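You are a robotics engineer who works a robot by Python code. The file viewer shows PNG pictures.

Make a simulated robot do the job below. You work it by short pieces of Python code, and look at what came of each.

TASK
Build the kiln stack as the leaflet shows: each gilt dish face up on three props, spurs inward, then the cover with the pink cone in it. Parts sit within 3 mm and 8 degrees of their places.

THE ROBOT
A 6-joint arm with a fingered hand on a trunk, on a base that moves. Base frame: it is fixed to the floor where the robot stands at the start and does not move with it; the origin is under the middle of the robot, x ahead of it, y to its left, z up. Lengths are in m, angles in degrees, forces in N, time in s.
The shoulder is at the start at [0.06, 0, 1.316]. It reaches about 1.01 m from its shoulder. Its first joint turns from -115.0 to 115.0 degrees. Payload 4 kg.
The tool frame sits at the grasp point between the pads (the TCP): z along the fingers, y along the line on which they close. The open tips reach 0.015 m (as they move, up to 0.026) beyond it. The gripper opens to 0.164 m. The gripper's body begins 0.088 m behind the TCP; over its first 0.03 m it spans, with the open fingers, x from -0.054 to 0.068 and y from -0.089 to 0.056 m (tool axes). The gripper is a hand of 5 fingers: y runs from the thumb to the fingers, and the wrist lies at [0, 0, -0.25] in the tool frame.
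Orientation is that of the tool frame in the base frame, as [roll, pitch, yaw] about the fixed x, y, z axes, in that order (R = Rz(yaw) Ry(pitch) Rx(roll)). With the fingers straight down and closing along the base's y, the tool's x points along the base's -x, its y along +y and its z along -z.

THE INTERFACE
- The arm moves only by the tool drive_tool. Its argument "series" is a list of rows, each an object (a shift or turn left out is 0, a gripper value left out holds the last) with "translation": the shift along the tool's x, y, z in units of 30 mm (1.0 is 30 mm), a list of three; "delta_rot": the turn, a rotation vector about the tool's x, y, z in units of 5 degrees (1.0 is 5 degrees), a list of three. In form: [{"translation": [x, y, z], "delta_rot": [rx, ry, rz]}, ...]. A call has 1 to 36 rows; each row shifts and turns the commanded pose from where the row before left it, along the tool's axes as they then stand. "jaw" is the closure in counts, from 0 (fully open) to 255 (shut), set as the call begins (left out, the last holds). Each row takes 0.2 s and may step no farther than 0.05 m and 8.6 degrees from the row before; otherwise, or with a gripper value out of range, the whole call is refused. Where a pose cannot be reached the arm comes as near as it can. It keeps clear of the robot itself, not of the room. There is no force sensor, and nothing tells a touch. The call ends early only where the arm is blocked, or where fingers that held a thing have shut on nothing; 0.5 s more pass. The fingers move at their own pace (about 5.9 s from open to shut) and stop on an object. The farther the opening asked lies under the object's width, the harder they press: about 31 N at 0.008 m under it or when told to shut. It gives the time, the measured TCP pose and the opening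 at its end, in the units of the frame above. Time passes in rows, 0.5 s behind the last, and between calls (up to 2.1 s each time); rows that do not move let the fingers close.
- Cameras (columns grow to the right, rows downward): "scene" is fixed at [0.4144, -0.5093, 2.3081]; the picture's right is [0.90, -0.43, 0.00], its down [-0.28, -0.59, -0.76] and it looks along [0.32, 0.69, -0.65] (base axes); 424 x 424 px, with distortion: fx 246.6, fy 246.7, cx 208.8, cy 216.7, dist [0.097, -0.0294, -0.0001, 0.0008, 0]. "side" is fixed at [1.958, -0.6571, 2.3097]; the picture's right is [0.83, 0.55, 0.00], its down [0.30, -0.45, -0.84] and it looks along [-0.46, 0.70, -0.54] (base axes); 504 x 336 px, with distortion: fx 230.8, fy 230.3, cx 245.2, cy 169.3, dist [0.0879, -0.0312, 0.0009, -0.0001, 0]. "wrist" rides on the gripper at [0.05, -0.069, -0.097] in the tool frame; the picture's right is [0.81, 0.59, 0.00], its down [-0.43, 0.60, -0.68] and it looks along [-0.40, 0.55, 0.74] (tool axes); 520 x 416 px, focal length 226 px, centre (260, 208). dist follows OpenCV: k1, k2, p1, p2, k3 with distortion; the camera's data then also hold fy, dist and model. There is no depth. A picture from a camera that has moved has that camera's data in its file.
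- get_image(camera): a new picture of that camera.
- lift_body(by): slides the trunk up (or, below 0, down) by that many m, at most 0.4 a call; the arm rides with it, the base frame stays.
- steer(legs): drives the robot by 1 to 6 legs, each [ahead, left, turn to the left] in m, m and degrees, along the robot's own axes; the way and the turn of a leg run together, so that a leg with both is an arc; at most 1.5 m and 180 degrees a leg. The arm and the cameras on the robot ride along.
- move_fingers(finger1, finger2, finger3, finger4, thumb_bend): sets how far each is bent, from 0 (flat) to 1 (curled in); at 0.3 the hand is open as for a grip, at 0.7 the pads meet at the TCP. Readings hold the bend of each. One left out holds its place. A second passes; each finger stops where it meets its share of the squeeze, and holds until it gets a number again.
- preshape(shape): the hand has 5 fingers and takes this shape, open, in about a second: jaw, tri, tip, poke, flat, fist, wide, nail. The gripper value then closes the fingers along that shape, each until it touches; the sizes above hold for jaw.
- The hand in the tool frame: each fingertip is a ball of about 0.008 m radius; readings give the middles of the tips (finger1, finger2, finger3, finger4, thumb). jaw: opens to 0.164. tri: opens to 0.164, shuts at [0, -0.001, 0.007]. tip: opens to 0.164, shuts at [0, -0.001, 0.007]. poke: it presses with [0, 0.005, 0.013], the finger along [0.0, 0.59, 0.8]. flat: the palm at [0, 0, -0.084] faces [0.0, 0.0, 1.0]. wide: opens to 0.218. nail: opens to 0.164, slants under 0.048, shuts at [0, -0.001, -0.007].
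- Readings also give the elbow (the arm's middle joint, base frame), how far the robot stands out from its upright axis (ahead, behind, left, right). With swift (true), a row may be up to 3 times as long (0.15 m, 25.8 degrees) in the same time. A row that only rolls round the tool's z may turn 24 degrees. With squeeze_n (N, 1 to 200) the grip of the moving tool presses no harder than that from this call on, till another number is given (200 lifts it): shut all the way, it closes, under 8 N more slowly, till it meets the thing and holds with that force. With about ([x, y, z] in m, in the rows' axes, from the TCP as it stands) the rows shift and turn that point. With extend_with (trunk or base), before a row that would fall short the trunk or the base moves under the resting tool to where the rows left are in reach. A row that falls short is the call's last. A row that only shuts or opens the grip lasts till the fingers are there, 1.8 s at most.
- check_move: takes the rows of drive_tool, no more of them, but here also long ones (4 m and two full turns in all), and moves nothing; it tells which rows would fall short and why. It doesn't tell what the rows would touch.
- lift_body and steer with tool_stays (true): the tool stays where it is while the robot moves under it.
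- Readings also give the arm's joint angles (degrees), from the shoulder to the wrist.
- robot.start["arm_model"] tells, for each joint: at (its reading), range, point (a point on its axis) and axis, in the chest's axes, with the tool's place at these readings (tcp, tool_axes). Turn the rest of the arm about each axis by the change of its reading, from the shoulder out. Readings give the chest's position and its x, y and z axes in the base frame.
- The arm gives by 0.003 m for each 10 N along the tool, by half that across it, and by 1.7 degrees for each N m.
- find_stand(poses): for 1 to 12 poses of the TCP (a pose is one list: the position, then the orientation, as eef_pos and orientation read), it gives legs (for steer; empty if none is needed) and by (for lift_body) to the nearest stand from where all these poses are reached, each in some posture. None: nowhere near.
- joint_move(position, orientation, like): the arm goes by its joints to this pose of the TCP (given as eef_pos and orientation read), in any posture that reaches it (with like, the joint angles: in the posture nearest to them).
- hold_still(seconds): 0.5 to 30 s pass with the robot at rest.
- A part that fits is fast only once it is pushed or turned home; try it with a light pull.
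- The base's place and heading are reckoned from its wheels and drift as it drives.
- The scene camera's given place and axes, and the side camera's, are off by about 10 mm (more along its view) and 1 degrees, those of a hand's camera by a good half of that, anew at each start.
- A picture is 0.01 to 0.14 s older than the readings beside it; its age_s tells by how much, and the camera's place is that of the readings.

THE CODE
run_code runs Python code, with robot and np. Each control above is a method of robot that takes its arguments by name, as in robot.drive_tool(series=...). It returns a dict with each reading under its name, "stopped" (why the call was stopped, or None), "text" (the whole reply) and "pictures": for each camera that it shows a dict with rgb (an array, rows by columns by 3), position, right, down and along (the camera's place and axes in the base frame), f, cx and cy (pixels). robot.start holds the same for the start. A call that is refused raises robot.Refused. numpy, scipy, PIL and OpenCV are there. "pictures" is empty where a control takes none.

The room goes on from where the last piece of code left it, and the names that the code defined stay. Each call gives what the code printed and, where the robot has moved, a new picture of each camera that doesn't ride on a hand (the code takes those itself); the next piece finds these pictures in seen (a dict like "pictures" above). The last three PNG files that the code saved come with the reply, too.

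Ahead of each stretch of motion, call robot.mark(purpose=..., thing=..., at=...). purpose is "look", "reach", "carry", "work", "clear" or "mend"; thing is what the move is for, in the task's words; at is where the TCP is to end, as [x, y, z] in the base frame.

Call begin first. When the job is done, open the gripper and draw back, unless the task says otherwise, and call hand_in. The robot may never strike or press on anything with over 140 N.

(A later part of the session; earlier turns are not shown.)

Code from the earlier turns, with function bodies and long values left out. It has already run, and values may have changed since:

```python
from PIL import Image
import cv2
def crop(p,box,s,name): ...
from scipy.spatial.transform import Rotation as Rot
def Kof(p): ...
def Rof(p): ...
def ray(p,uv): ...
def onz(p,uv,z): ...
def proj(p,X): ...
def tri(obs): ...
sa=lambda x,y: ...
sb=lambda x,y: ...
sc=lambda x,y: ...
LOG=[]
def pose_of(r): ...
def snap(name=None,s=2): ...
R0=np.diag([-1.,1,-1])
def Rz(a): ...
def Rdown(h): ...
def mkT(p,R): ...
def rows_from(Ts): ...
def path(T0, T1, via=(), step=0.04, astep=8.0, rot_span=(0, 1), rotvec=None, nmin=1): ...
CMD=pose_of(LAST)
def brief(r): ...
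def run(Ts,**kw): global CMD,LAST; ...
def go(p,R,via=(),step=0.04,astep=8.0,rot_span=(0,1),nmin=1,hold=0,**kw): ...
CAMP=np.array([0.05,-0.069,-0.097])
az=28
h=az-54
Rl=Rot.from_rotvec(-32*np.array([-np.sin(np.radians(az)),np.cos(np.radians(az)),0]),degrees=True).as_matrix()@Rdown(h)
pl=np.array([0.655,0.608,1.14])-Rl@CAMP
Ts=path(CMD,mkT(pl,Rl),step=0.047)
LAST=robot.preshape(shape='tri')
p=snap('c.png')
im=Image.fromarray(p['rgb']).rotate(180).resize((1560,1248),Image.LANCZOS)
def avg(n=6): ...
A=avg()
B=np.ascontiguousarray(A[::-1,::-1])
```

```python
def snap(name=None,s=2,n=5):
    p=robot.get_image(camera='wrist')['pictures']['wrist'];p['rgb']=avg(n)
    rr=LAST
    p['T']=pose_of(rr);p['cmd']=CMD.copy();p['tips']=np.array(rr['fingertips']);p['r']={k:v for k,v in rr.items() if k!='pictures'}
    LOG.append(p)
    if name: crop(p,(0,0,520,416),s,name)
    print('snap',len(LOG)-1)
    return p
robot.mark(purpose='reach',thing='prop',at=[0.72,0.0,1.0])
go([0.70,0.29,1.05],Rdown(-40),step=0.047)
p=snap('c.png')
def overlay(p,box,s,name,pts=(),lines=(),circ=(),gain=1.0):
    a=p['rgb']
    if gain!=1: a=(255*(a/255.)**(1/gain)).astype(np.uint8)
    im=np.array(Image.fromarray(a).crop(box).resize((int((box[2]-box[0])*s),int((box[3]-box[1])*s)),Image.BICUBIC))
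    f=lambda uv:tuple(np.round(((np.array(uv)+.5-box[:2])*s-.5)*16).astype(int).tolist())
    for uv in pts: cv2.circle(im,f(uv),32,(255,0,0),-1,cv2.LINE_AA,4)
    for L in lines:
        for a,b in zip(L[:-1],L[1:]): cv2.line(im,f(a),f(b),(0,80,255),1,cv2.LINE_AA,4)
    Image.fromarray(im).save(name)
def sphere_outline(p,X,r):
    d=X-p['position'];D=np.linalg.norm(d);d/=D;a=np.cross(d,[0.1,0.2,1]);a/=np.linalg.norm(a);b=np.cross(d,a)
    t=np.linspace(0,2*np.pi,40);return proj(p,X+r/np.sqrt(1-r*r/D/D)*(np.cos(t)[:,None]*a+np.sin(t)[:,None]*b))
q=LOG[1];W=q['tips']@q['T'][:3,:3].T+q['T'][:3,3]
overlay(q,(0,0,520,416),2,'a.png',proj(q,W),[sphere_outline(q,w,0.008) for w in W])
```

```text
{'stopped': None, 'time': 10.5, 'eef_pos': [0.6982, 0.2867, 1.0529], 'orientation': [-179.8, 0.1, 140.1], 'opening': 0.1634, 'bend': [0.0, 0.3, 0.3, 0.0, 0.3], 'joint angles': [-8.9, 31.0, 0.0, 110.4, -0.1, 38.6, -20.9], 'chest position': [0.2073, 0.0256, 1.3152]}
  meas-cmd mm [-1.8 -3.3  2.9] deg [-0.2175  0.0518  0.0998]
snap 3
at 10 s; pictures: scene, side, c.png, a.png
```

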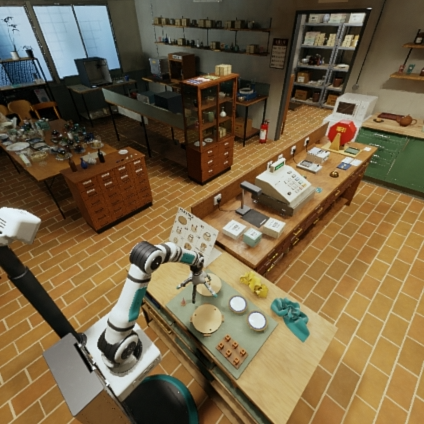

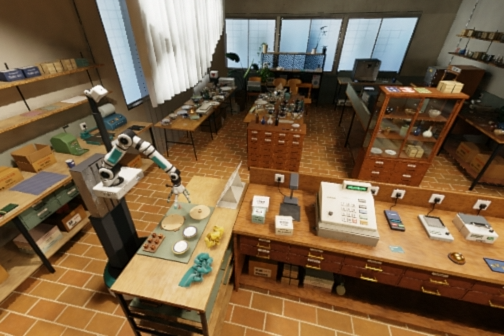

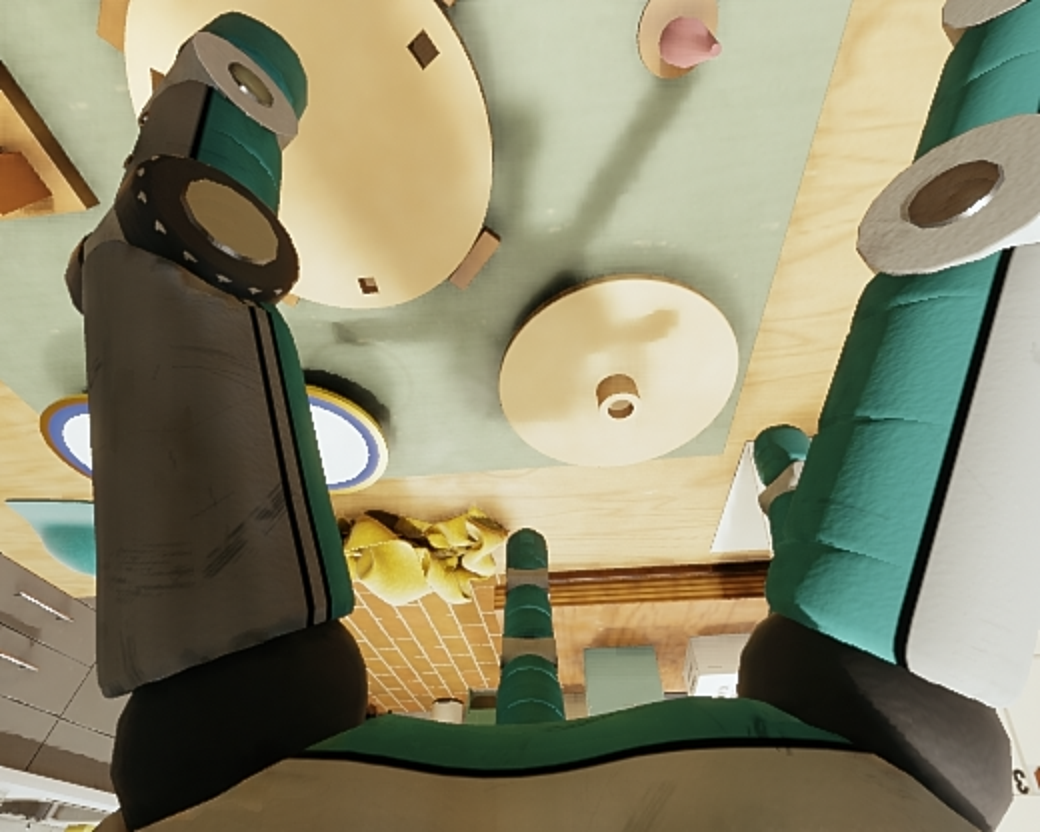

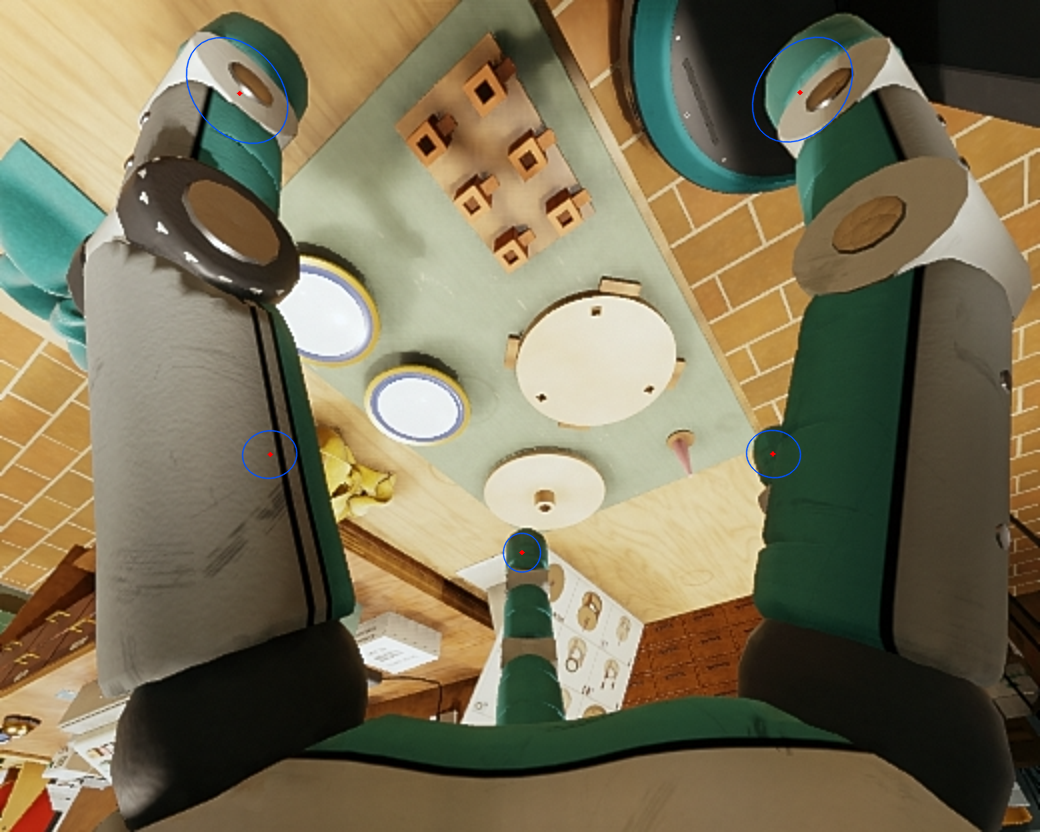

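```python
CMD=pose_of(LAST)
go([0.715,0.115,1.035],Rdown(-5),step=0.04)
p=snap('c.png')
for q in LOG:
    T=q['T'];print(T[:3,:3].T@(q['position']-T[:3,3]),Rot.from_matrix(T[:3,:3].T@Rof(q)).as_euler('xyz',degrees=True))
```

```text
{'stopped': None, 'time': 12.7, 'eef_pos': [0.716, 0.1175, 1.0324], 'orientation': [179.7, 0.1, 175.2], 'opening': 0.1634, 'bend': [0.0, 0.3, 0.3, 0.0, 0.3], 'joint angles': [11.4, 29.4, 0.0, 118.3, 0.6, 32.1, -76.8], 'chest position': [0.2089, 0.0249, 1.3151]}
  meas-cmd mm [ 1.   2.5 -2.6] deg [ 0.2904 -0.1253  0.2003]
snap 4
[ 0.0495 -0.0681 -0.0986] [-42.6032  -0.0105  36.0717]
[ 0.05   -0.0693 -0.0969] [-42.7326   0.0215  36.0341]
[ 0.0502 -0.0685 -0.0984] [-42.6611   0.0787  35.866 ]
[ 0.0504 -0.068  -0.0983] [-42.5508   0.069   36.0716]
[ 0.0499 -0.0704 -0.0975] [-42.6423  -0.0305  36.0838]
at 13 s; pictures: scene, side, c.png
```

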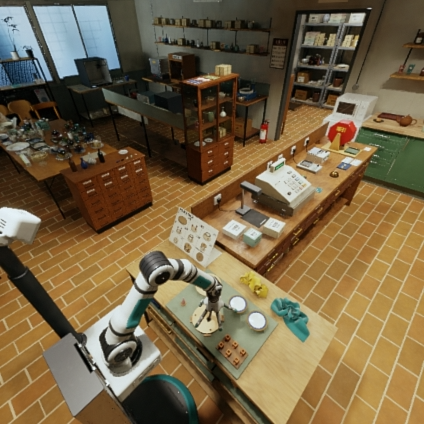

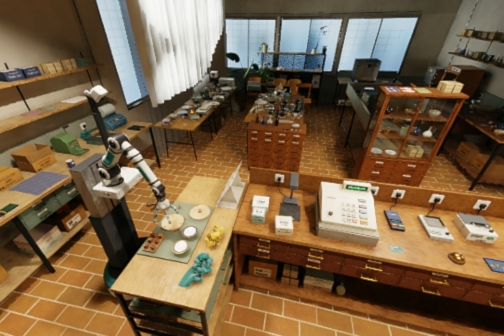

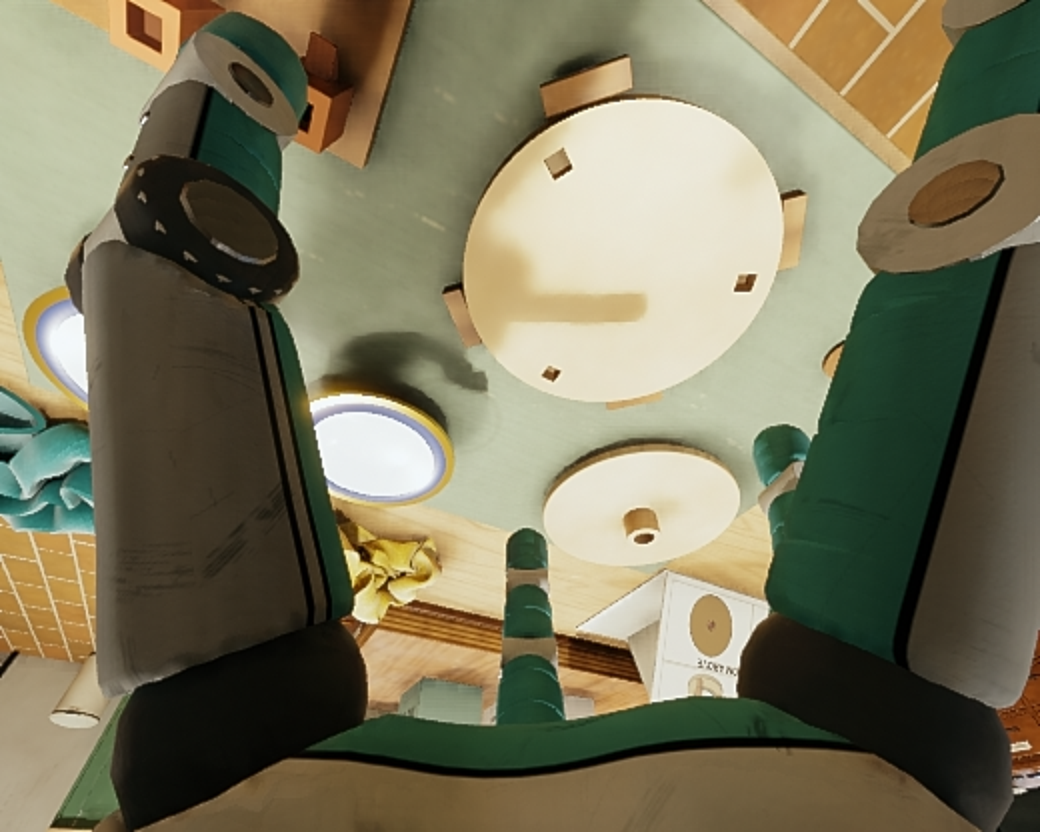

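```python
crop(LOG[4],(210,15,420,215),6,'a.png')
crop(LOG[3],(140,0,380,240),5,'b.png')
crop(LOG[4],(40,0,220,100),6,'c.png')
```

```text
at 13 s; pictures: a.png, b.png, c.png
```

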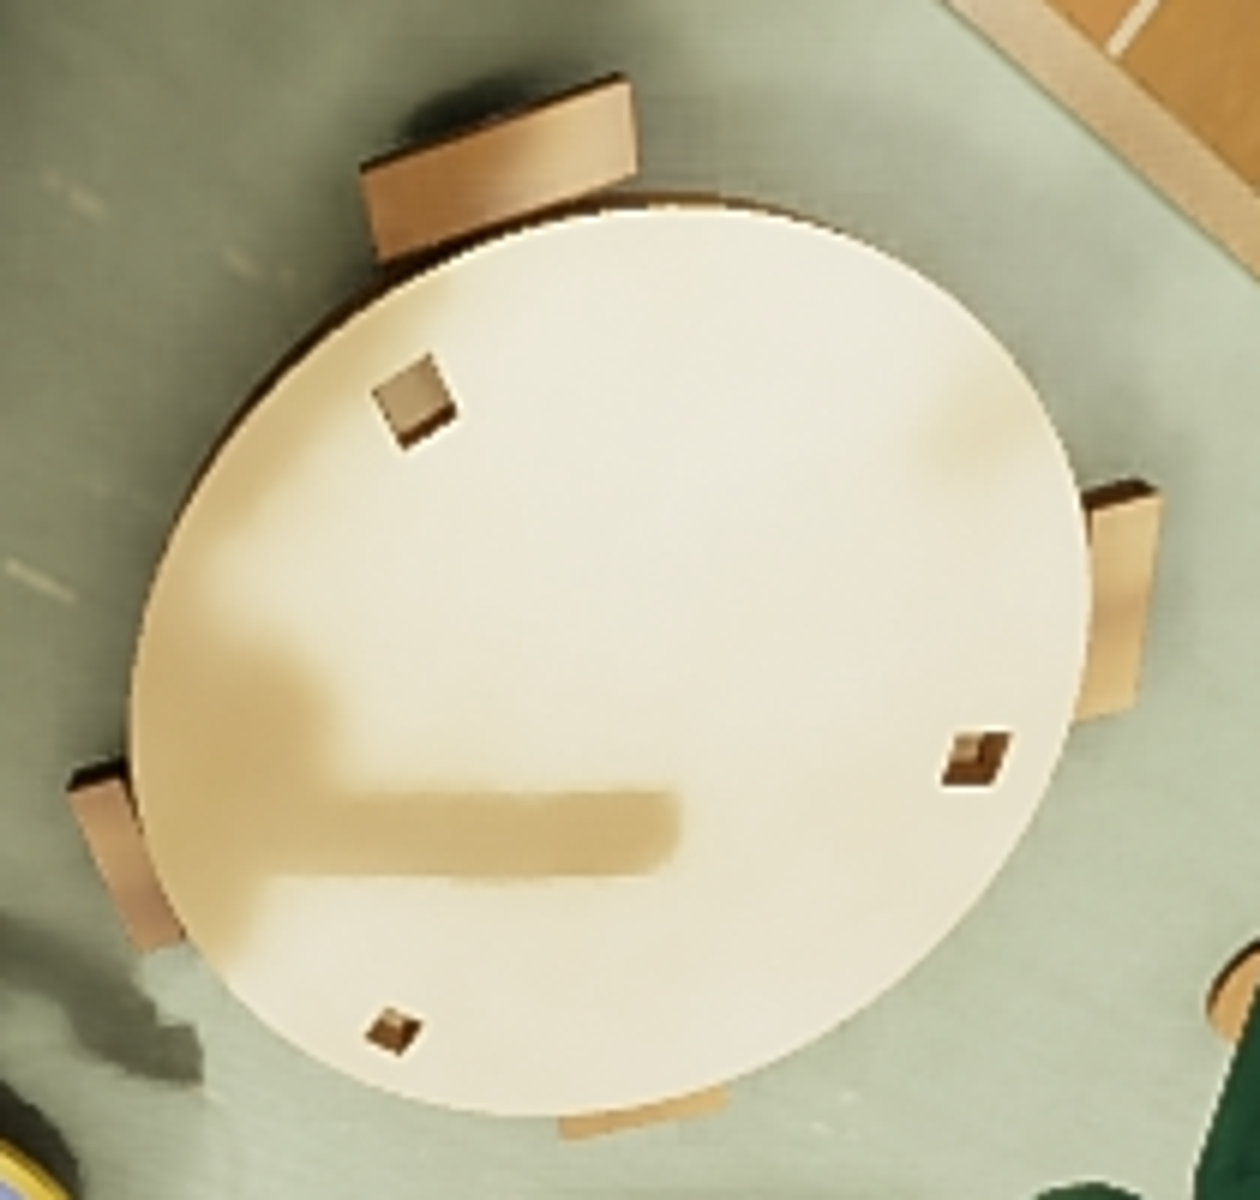

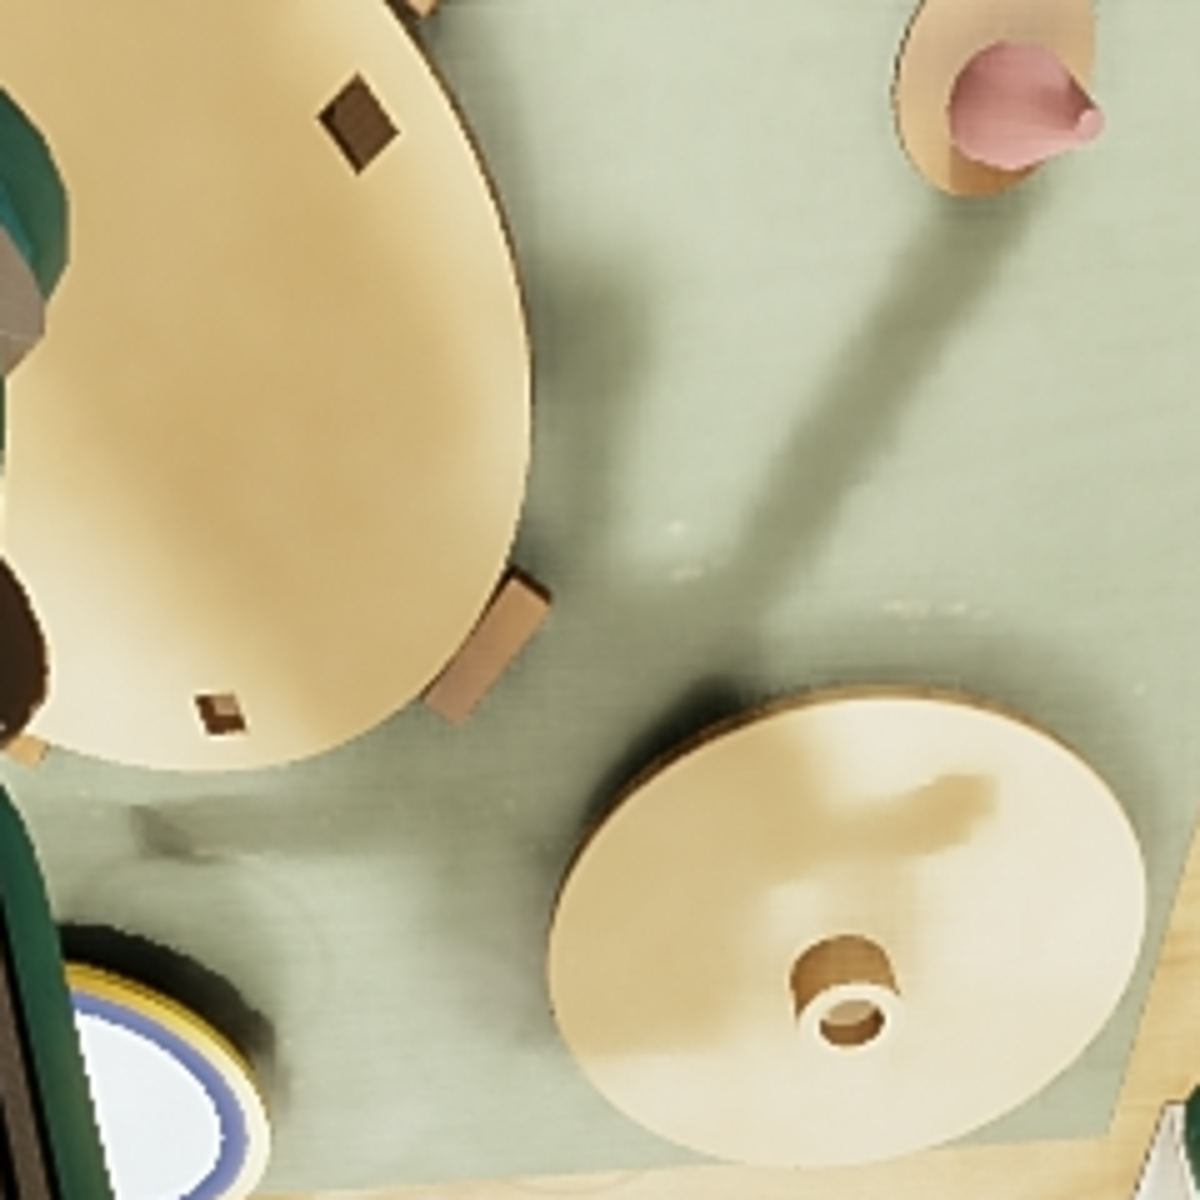

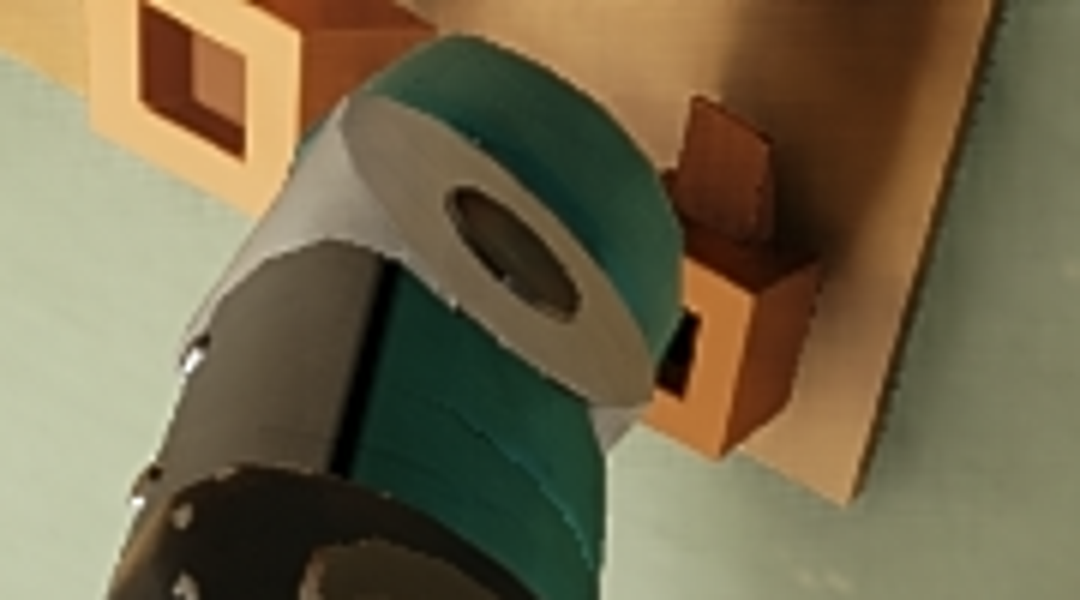

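```python
from scipy.optimize import least_squares
def cv_(x0,y0,s): return lambda x,y:(x0+x/s-.5,y0+y/s-.5)
a1=cv_(185,10,8);b1=cv_(170,125,5);a4=cv_(210,15,6);b3=cv_(140,0,5);c4=cv_(40,0,6);c0=cv_(160,160,5);f2=cv_(0,0,2)
OBS={'h1':{0:c0(707,488),1:b1(773,349),3:b3(359,124),4:a4(976,759)},
'h2':{0:c0(541,415),1:b1(640,153),4:a4(417,402)},
'h3':{1:b1(503,368),3:b3(220,714),4:a4(394,1032)},
'knob':{0:c0(621,694),1:b1(512,644),3:b3(851,1023),4:f2(644,537.5)},
'tip':{0:c0(848,613),1:b1(878,562),3:b3(1089,122)},
'p6a':{1:a1(560,1017),4:c4(720,463)},'p6b':{1:a1(632,958),4:c4(753,295)},
'p5a':{1:a1(402,818)},'p5c':{1:a1(332,722),4:c4(90,128)},'p5b':{1:a1(485,755),4:c4(300,35)},
'cl1':{1:b1(647,103),4:a4(380,263)},'cl2':{1:b1(750,116),4:a4(637,172)},'cl3':{1:b1(624,450),3:b3(458,726),4:a4(560,1141)},
'cl4':{1:b1(409,292),3:b3(37,768),4:a4(143,953)},
'leaf':{0:c0(660,725),1:f2(503,553),3:f2(749,440),4:f2(667,570)},
'matFL':{3:b3(1109,1135),4:f2(661,569)}}
OBS['cl3'][1]=b1(545,444)
for k,o in OBS.items():
    o={i:u for i,u in o.items() if i>0}
    if len(o)>1: print(k,*tri([(LOG[i],u) for i,u in o.items()]))
for u in [(458,287),(633,562),(778,793),(226,498),(408,742),(563,948)]: print(onz(LOG[1],a1(*u),0.92))
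for u in [(472,175),(550,300),(449,392),(370,270)]: print(onz(LOG[1],a1(*u),0.92))
```

```text
h1 [0.6421 0.2274 0.8861] [0.0008, 0.0002, 0.0007]
h2 [0.6856 0.1082 0.8865] [0.0007, 0.0007]
h3 [0.767  0.2052 0.8857] [0.0006, 0.0004, 0.0008]
knob [0.8081 0.3884 0.9078] [0.0007, 0.0006, 0.0008]
tip [0.6104 0.3413 0.9307] [0.0001, 0.0001]
p6a [0.7542 0.0329 0.9184] [0.0001, 0.0001]
p6b [0.7352 0.0249 0.9163] [0.0004, 0.0004]
p5c [ 0.7806 -0.0374  0.9163] [0.0004, 0.0004]
p5b [ 0.7527 -0.0237  0.9173] [0.0001, 0.0001]
cl1 [0.6789 0.0906 0.8803] [0.0008, 0.0008]
cl2 [0.6417 0.1055 0.8842] [0.0005, 0.0005]
cl3 [0.7593 0.2638 0.8798] [0.0009, 0.0009, 0.0003]
cl4 [0.7988 0.1562 0.878 ] [0.0008, 0.0003, 0.001]
leaf [0.9042 0.5973 0.8242] [0.0373, 0.0213, 0.0249]
matFL [0.851  0.5072 0.8792] [0.0044, 0.0044]
[ 0.733  -0.0981  0.92  ]
[ 0.7152 -0.0496  0.92  ]
[ 0.6979 -0.0015  0.92  ]
[ 0.7838 -0.0798  0.92  ]
[ 0.7664 -0.031   0.92  ]
[0.7488 0.0174 0.92  ]
[ 0.7259 -0.1118  0.92  ]
[ 0.7184 -0.0921  0.92  ]
[ 0.7394 -0.0842  0.92  ]
[ 0.7466 -0.1044  0.92  ]
at 13 s; pictures: none, as the robot has not moved
```

```python
CMD=LOG[3]['cmd']@np.linalg.inv(LOG[3]['T'])@LOG[4]['cmd'];LOG[4]['cmd']=CMD.copy();print(CMD[:3,3])
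robot.mark(purpose='reach',thing='prop',at=[0.784,-0.080,0.915])
go([0.784,-0.080,0.965],Rdown(20),via=[[0.78,-0.07,1.02]],step=0.03,jaw=185)
print(LAST['fingertips'])
p=snap('c.png')
```

```text
[0.7165 0.1183 1.0315]
{'stopped': None, 'time': 15.9, 'eef_pos': [0.7844, -0.0788, 0.9679], 'orientation': [179.9, -0.1, -160.2], 'opening': 0.0445, 'bend': [0.01, 0.59, 0.6, 0.0, 0.59], 'joint angles': [33.7, 45.7, 0.0, 100.9, 0.2, 33.6, -123.5], 'chest position': [0.2088, 0.0242, 1.316]}
  meas-cmd mm [0.4 1.2 2.9] deg [ 0.06    0.1281 -0.2001]
[[0.1102, -0.036, -0.0086], [0.0181, 0.0236, 0.0068], [-0.0169, 0.0236, 0.0064], [-0.1131, -0.0373, -0.0107], [0.0001, -0.0313, 0.0077]]
snap 5
at 16 s; pictures: scene, side, c.png
```

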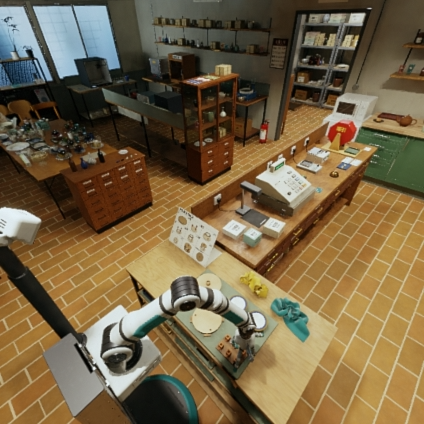

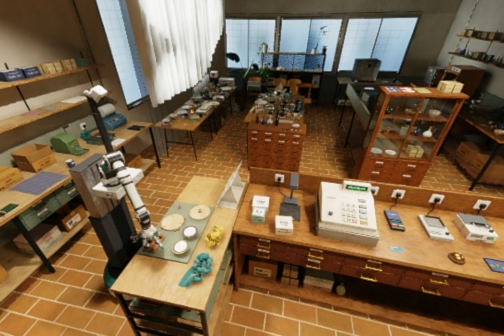

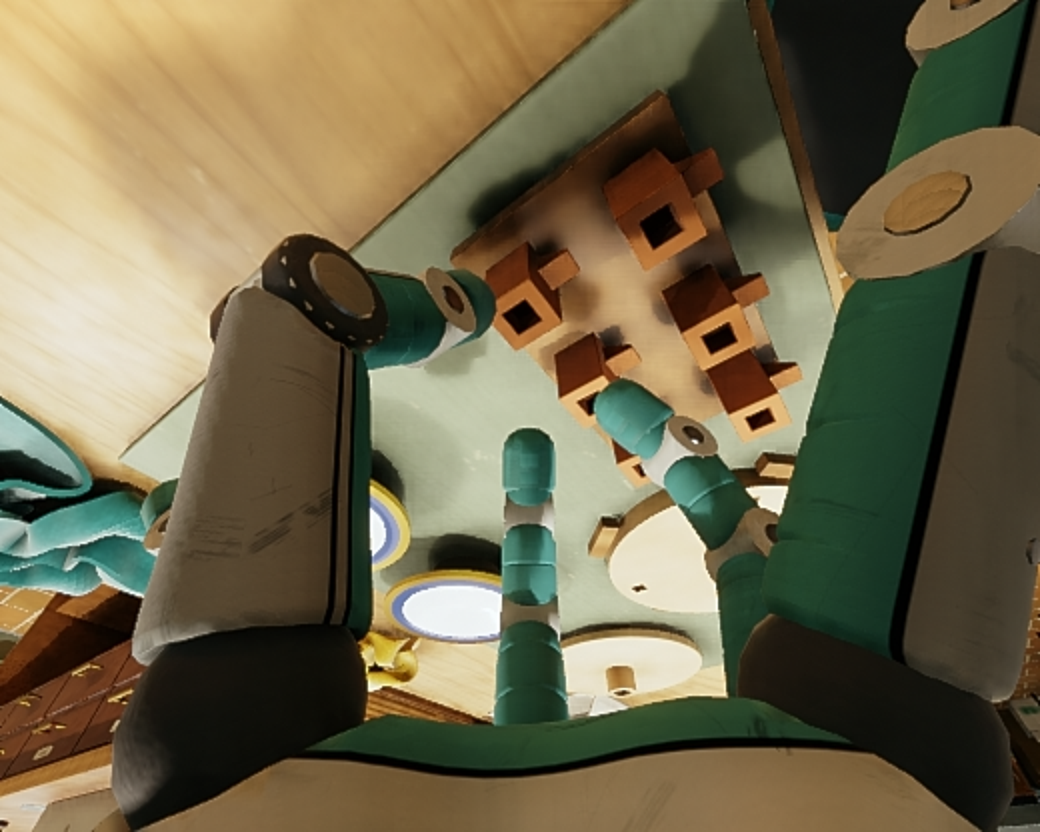

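```python
p=LOG[5];W=p['tips']@p['T'][:3,:3].T+p['T'][:3,3]
overlay(p,(205,35,415,260),6,'a.png',proj(p,W),[sphere_outline(p,w,0.008) for w in W],gain=1.5)
overlay(p,(170,215,410,365),5,'b.png')
```

```text
at 16 s; pictures: a.png, b.png
```

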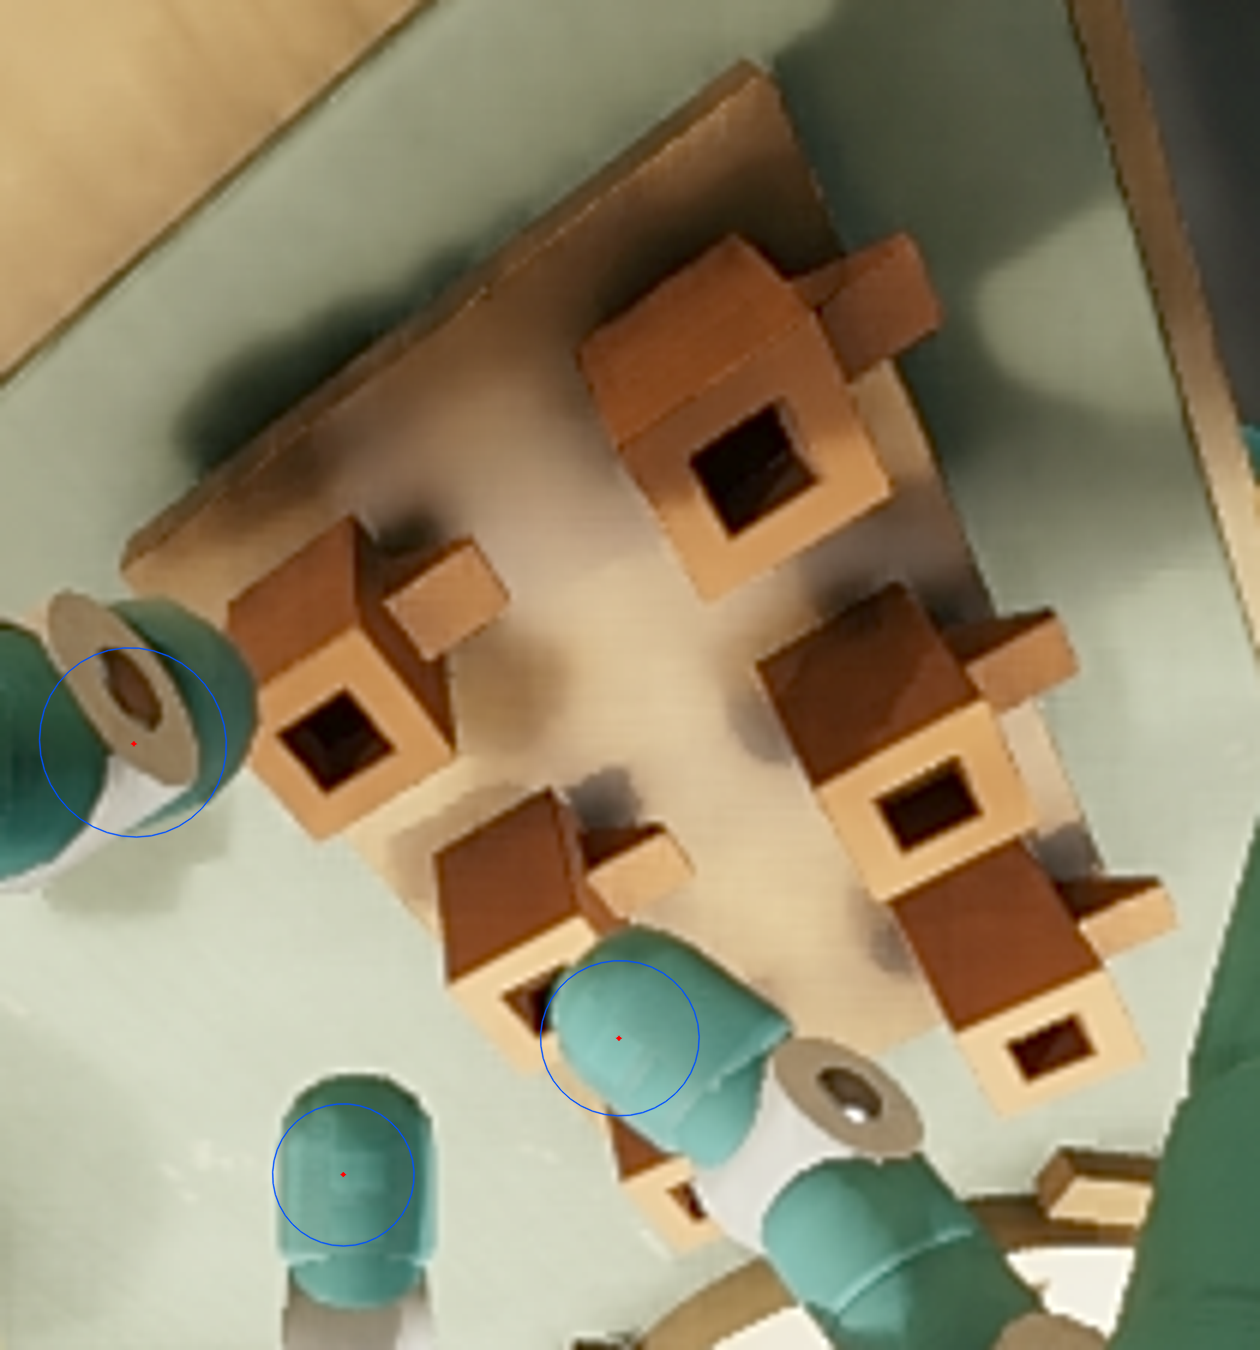

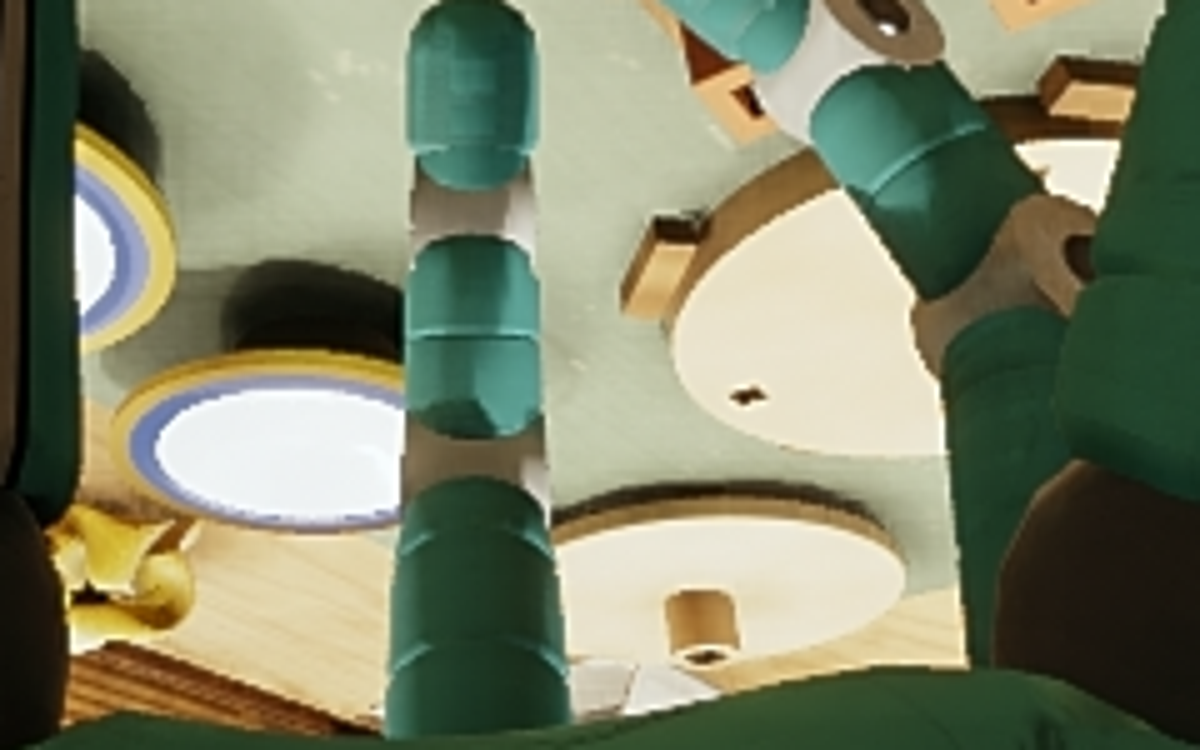

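```python
from scipy.ndimage import map_coordinates, gaussian_filter
X0=mkT([0.05,-0.0688,-0.0975],Rot.from_euler('xyz',[-42.65,0,36],degrees=True).as_matrix())
def dT(v): return mkT(np.array(v[:3])/1000,Rot.from_rotvec(v[3:6],degrees=True).as_matrix())
def vT(T): return np.r_[T[:3,3]*1000,Rot.from_matrix(T[:3,:3]).as_rotvec(degrees=True)]
inv=np.linalg.inv
def Tread(i):
    q=LOG[i]
    if 'Tr' not in q:
        U,_,Vt=np.linalg.svd(Rof(q));T2=mkT(q['position'],U@Vt)@inv(X0)
        q['Tr']=q['T']@dT(vT(inv(q['T'])@T2)/2)
    return q['Tr']
# parameters in mm / deg
S={'he':np.zeros(6),'f':np.array([226.1]),
   'prop':np.array([11,40,5.2,16,5,14.]), # half width, height, hole half, spur length, spur half width, spur depth
   'base':np.array([698.2,180.3,886,20.]),'based':np.array([90,73.2,5.2]),
   'cover':np.array([808,388.4,885.]),'coverd':np.array([85,12,7.5,22.]),
   'ztop':np.array([917.])}
for k,xy in {'A':(783.8,-79.8),'B':(733,-98.1),'C':(766.4,-31),'D':(715.2,-49.6),'E':(748.8,17.4),'F':(697.9,-1.5)}.items(): S['r'+k]=np.array([*xy,200.])
def Ttool(S,i): return Tread(i)@dT(S['c%d'%i])
def Tcam(S,i): return Ttool(S,i)@X0@dT(S['he'])
def pj(S,Tc,X):
    c=(np.atleast_2d(X)-Tc[:3,3])@Tc[:3,:3];return c[:,:2]/c[:,2:]*S['f'][0]+[259.5,207.5]
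def cam(i):
    Tc=Tcam(S,i);return dict(rgb=LOG[i]['rgb'],position=Tc[:3,3],right=Tc[:3,0],down=Tc[:3,1],along=Tc[:3,2],f=S['f'][0],cx=259.5,cy=207.5)
def oT(v):
    v=np.r_[v,np.zeros(6-len(v))];return mkT(v[:3]/1000,Rot.from_rotvec([v[4],v[5],0],degrees=True).as_matrix()@Rz(v[3]))
FL=mkT([0,0,0],R0)
def objT(S,o,i=None):
    if o[0]=='r': v=S[o];return oT([v[0],v[1],S['ztop'][0],v[2]])
    if o[0] in 'hH': return Ttool(S,i)@FL@oT(S[o])      # in the hand; axes as base axes at heading 0
    return oT(S[o])
def seg(a,b,n): t=np.linspace(.17,.83,n)[:,None];a=np.array(a,float);b=np.array(b,float);return np.c_[a+(b-a)*t,np.tile((b-a)/np.linalg.norm(b-a),(n,1))]
def sq(a,z,n,c=(0,0),yaw=0):
    C=np.array([[a,a,0],[-a,a,0],[-a,-a,0],[a,-a,0]])@Rz(yaw).T+[c[0],c[1],z];return [seg(C[k],C[(k+1)%4],n) for k in range(4)]
def circ(r,z,n): t=np.arange(n)/n*2*np.pi;return np.c_[r*np.cos(t),r*np.sin(t),0*t+z,-np.sin(t),np.cos(t),0*t]
def kind(o):
    if o[0] in 'rhp': return 'prop'
    for k in ['base','cover','dish','cone']:
        if k in o: return k
def edges(S,o):
    k=kind(o)
    if k=='prop':
        a,H,b,L,w,d=S['prop']
        E=sq(a,0,8)+sq(b,0,4)+sq(a,-H,8)+[seg([x*a,y*a,0],[x*a,y*a,-H],10) for x in(1,-1) for y in(1,-1)]
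        E+=[seg([a,w,-d],[a+L,w,-d],5),seg([a,-w,-d],[a+L,-w,-d],5),seg([a+L,-w,-d],[a+L,w,-d],3)]
    elif k=='base':
        R,r,b=S['based'];E=[circ(R,0,160)]
        for j in range(3): E+=sq(b,0,4,(r*np.cos(j*2*np.pi/3),r*np.sin(j*2*np.pi/3)),120*j)
    elif k=='cover':
        R,r,b,h=S['coverd'];E=[circ(R,0,90),circ(r,h,20),circ(b,h,14),circ(r,0,20)]
    elif k=='dish':
        R,r1,r2,z1,z2=S['dishd'];E=[circ(R,0,70),circ(r1,z1,70),circ(r2,z2,70)]
    E=np.vstack(E);E[:,:3]/=1000;return E
def hit_box(o,X,lo,hi):
    d=o-X;d=np.where(abs(d)<1e-9,1e-9,d);t1=(lo-X)/d;t2=(hi-X)/d
    tn=np.minimum(t1,t2).max(1);tf=np.maximum(t1,t2).min(1);return (tf>np.maximum(tn,0))
def hit_cyl(o,X,r,z0,z1):
    d=o-X;ta=np.clip((z0-X[:,2])/d[:,2],0,1);tb=np.clip((z1-X[:,2])/d[:,2],0,1)
    t=np.clip(-(X[:,:2]*d[:,:2]).sum(1)/(d[:,:2]**2).sum(1),ta,tb);return (tb>ta)&(np.linalg.norm(X[:,:2]+t[:,None]*d[:,:2],axis=1)<r)
def hidden(S,o2,i,C,X,own):
    T=objT(S,o2,i);o=(C-T[:3,3])@T[:3,:3]*1000;X=(X-T[:3,3])@T[:3,:3]*1000;m=-0.05 if own else 1.2;k=kind(o2)
    if k=='prop':
        a,H,b,L,w,d=S['prop']
        return hit_box(o,X,np.array([-a,-a,-H])-m,np.array([a+m,a+m,-.05 if own else -1.5]))|hit_box(o,X,np.array([a,-w,-d-5])-m,np.array([a+L,w,-d])+m)
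    if k=='base': return hit_cyl(o,X,S['based'][0]+m,-14,-1.5)
    if k=='cover': R,r,b,h=S['coverd'];return hit_cyl(o,X,R+m,-6,-.1)|hit_cyl(o,X,r+m,0.1,h+m)
    if k=='dish': return hit_cyl(o,X,S['dishd'][0]+m,-4,m)&(not own)
PALM=[(0,832),(90,690),(370,610),(375,705),(735,690),(740,600),(1040,690),(1040,832)]
TH_O=[(60,700),(55,240),(135,80),(225,0),(315,50),(310,130),(290,200),(308,280),(298,315),(365,610),(370,720)]
F1_T=[(735,620),(760,580),(748,430),(812,415),(858,280),(850,210),(912,150),(940,0),(1040,0),(1040,720)]
F3_O=[(490,730),(500,522),(555,522),(572,730)]
F1_T2=[(735,620),(795,430),(835,290),(828,220),(885,145),(905,55),(898,20),(915,0),(1040,0),(1040,720)]
MASKS={'jaw':[PALM,TH_O,F3_O,[(735,620),(745,420),(775,415),(795,300),(785,230),(790,160),(757,110),(765,45),(840,0),(900,35),(1040,240),(1040,720)]],
 'tri':[PALM,TH_O,F3_O,F1_T],
 'pre':[PALM,F1_T2,[(100,720),(200,310),(290,225),(375,262),(470,260),(503,300),(492,340),(420,375),(378,380),(380,720)],[(488,730),(495,420),(562,420),(575,730)],[(585,405),(615,368),(715,420),(785,510),(770,720),(715,720),(698,555),(590,435)]]}
def mk_mask(polys):
    m=np.zeros((832,1040),np.uint8)
    for P_ in polys: cv2.fillPoly(m,[np.array(P_,np.int32)],1)
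    return m[::2,::2]>0
VIEW={};COR={}
def add_view(i,mask,objs):
    VIEW[i]=dict(mask=mk_mask(MASKS[mask] if isinstance(mask,str) else mask),objs=list(objs),im=gaussian_filter(LOG[i]['rgb'].astype(float),(0.6,0.6,0)))
    S.setdefault('c%d'%i,np.zeros(6))
def match(i,rng=3.0,thr=7):
    V=VIEW[i];Tc=Tcam(S,i);out={};allp=[]
    for o in V['objs']:
        E=edges(S,o);T=objT(S,o,i);X=E[:,:3]@T[:3,:3].T+T[:3,3];D=E[:,3:]@T[:3,:3].T
        u=pj(S,Tc,X);t=pj(S,Tc,X+D*1e-4)-u;sc_=np.linalg.norm(t,axis=1);t/=sc_[:,None];n=np.c_[-t[:,1],t[:,0]]
        dep=(X-Tc[:3,3])@Tc[:3,2]
        ok=(dep>0.02)&(u[:,0]>4)&(u[:,0]<515)&(u[:,1]>4)&(u[:,1]<411)&(sc_*dep/226/1e-4>0.2)
        for o2 in V['objs']: ok&=~hidden(S,o2,i,Tc[:3,3],X,o2==o)
        idx=np.where(ok)[0];idx=idx[~V['mask'][u[idx,1].round().astype(int),u[idx,0].round().astype(int)]]
        if len(idx)==0: continue
        s=np.arange(-rng-.25,rng+.26,.25)
        G=u[idx,None,None,:]+s[None,:,None,None]*n[idx,None,None,:]+np.array([-1,0,1.])[None,None,:,None]*t[idx,None,None,:]
        def smp(G): return np.stack([map_coordinates(V['im'][...,c],[G[...,1],G[...,0]],order=1,mode='nearest') for c in range(3)],-1).mean(2)
        nn=n[idx,None,None,:]*.6;g=np.linalg.norm(smp(G+nn)-smp(G-nn),axis=-1)/1.2
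        pk=np.zeros_like(g,bool);pk[:,1:-1]=(g[:,1:-1]>=g[:,:-2])&(g[:,1:-1]>g[:,2:])
        sco=np.where(pk,g*np.exp(-.5*(s/(rng*.7))**2),0);j=sco.argmax(1);r_=np.arange(len(idx));j=np.clip(j,1,len(s)-2)
        good=(sco.max(1)>0)&(g[r_,j]>thr)&(g[r_,j]>.5*g.max(1))
        a,b,c=g[r_,j-1],g[r_,j],g[r_,j+1];off=s[j]+.25*np.clip(.5*(a-c)/(a-2*b+c-1e-9),-1,1)
        k=idx[good];out[o]=(k,u[k]+off[good,None]*n[k],n[k])
    COR[i]=out
def res_view(S,i,cache=None):
    Tc=Tcam(S,i);R=[]
    for o,(k,u,n) in COR[i].items():
        kk=kind(o)
        if cache is None: E=edges(S,o)
        else:
            if kk not in cache: cache[kk]=edges(S,o)
            E=cache[kk]
        T=objT(S,o,i);R.append(((pj(S,Tc,E[k,:3]@T[:3,:3].T+T[:3,3])-u)*n).sum(1))
    return np.concatenate(R)
PRI={'he':(np.zeros(6),np.array([5,5,7,.6,.6,.6])),'f':(np.array([226.1]),np.array([0.3]))}
CSIG=np.array([.9,.9,.9,.13,.13,.13]);SHAPE=('prop','based','coverd','dishd')
def solve(views,keys,rngs=(4,3,2,1.5,1.5),sig=0.5,verbose=True):
    off=np.cumsum([0]+[len(S[k]) for k in keys]);N=off[-1]
    for rng in rngs:
        for i in views: match(i,rng)
        for it in range(3):
            H=np.eye(N)*1e-3;g=np.zeros(N);c0={};cs={}
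            for i in views:
                r=res_view(S,i,c0);J=np.zeros((len(r),N))
                for k,o in zip(keys,off):
                    if not(k in SHAPE or k in('he','f','ztop','c%d'%i) or k in COR[i]): continue
                    for j in range(len(S[k])):
                        S[k][j]+=1e-3;J[:,o+j]=(res_view(S,i,cs.setdefault((k,j),{}) if k in SHAPE else c0)-r)/1e-3;S[k][j]-=1e-3
                w=1/(1+(r/(rng*.25))**2)/sig**2;H+=J.T@(J*w[:,None]);g+=J.T@(w*r)
            for k,o in zip(keys,off):
                pr=PRI.get(k,(np.zeros(6),CSIG) if k[0]=='c' and k[1:].isdigit() else None)
                if pr is not None:
                    ii=np.arange(o,o+len(S[k]));H[ii,ii]+=1/pr[1]**2;g[ii]+=(S[k]-pr[0])/pr[1]**2
            d=-np.linalg.solve(H,g)
            for k,o in zip(keys,off): S[k]=S[k]+d[o:o+len(S[k])]
    sd=np.sqrt(np.diag(inv(H)))
    if verbose:
        for k,o in zip(keys,off): print(k,S[k].round(2),'+-',sd[o:o+len(S[k])].round(2))
        print({i:(len(res_view(S,i)),round(float(np.median(abs(res_view(S,i)))),2)) for i in views})
def show(i,box,s,name,gain=1.3):
    Tc=Tcam(S,i);L=[];pts=[]
    for o in VIEW[i]['objs']:
        E=edges(S,o);T=objT(S,o,i);X=E[:,:3]@T[:3,:3].T+T[:3,3];D=E[:,3:]@T[:3,:3].T
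        ok=(X-Tc[:3,3])@Tc[:3,2]>.02
        for o2 in VIEW[i]['objs']: ok&=~hidden(S,o2,i,Tc[:3,3],X,o2==o)
        if ok.any(): L+=list(np.stack([pj(S,Tc,X[ok]-D[ok]*6e-4),pj(S,Tc,X[ok]+D[ok]*6e-4)],1))
    overlay(LOG[i],box,s,name,[],L,gain=gain)
RACK=['r'+k for k in 'ABCDEF']
for i,m in [(1,'jaw'),(3,'tri'),(4,'tri'),(5,'pre')]: add_view(i,m,RACK+['base','cover'])
show(5,(205,35,415,360),4,'a.png');show(1,(170,0,370,275),4,'b.png');show(4,(40,0,420,300),3,'c.png')
```

```text
at 16 s; pictures: a.png, b.png, c.png
```

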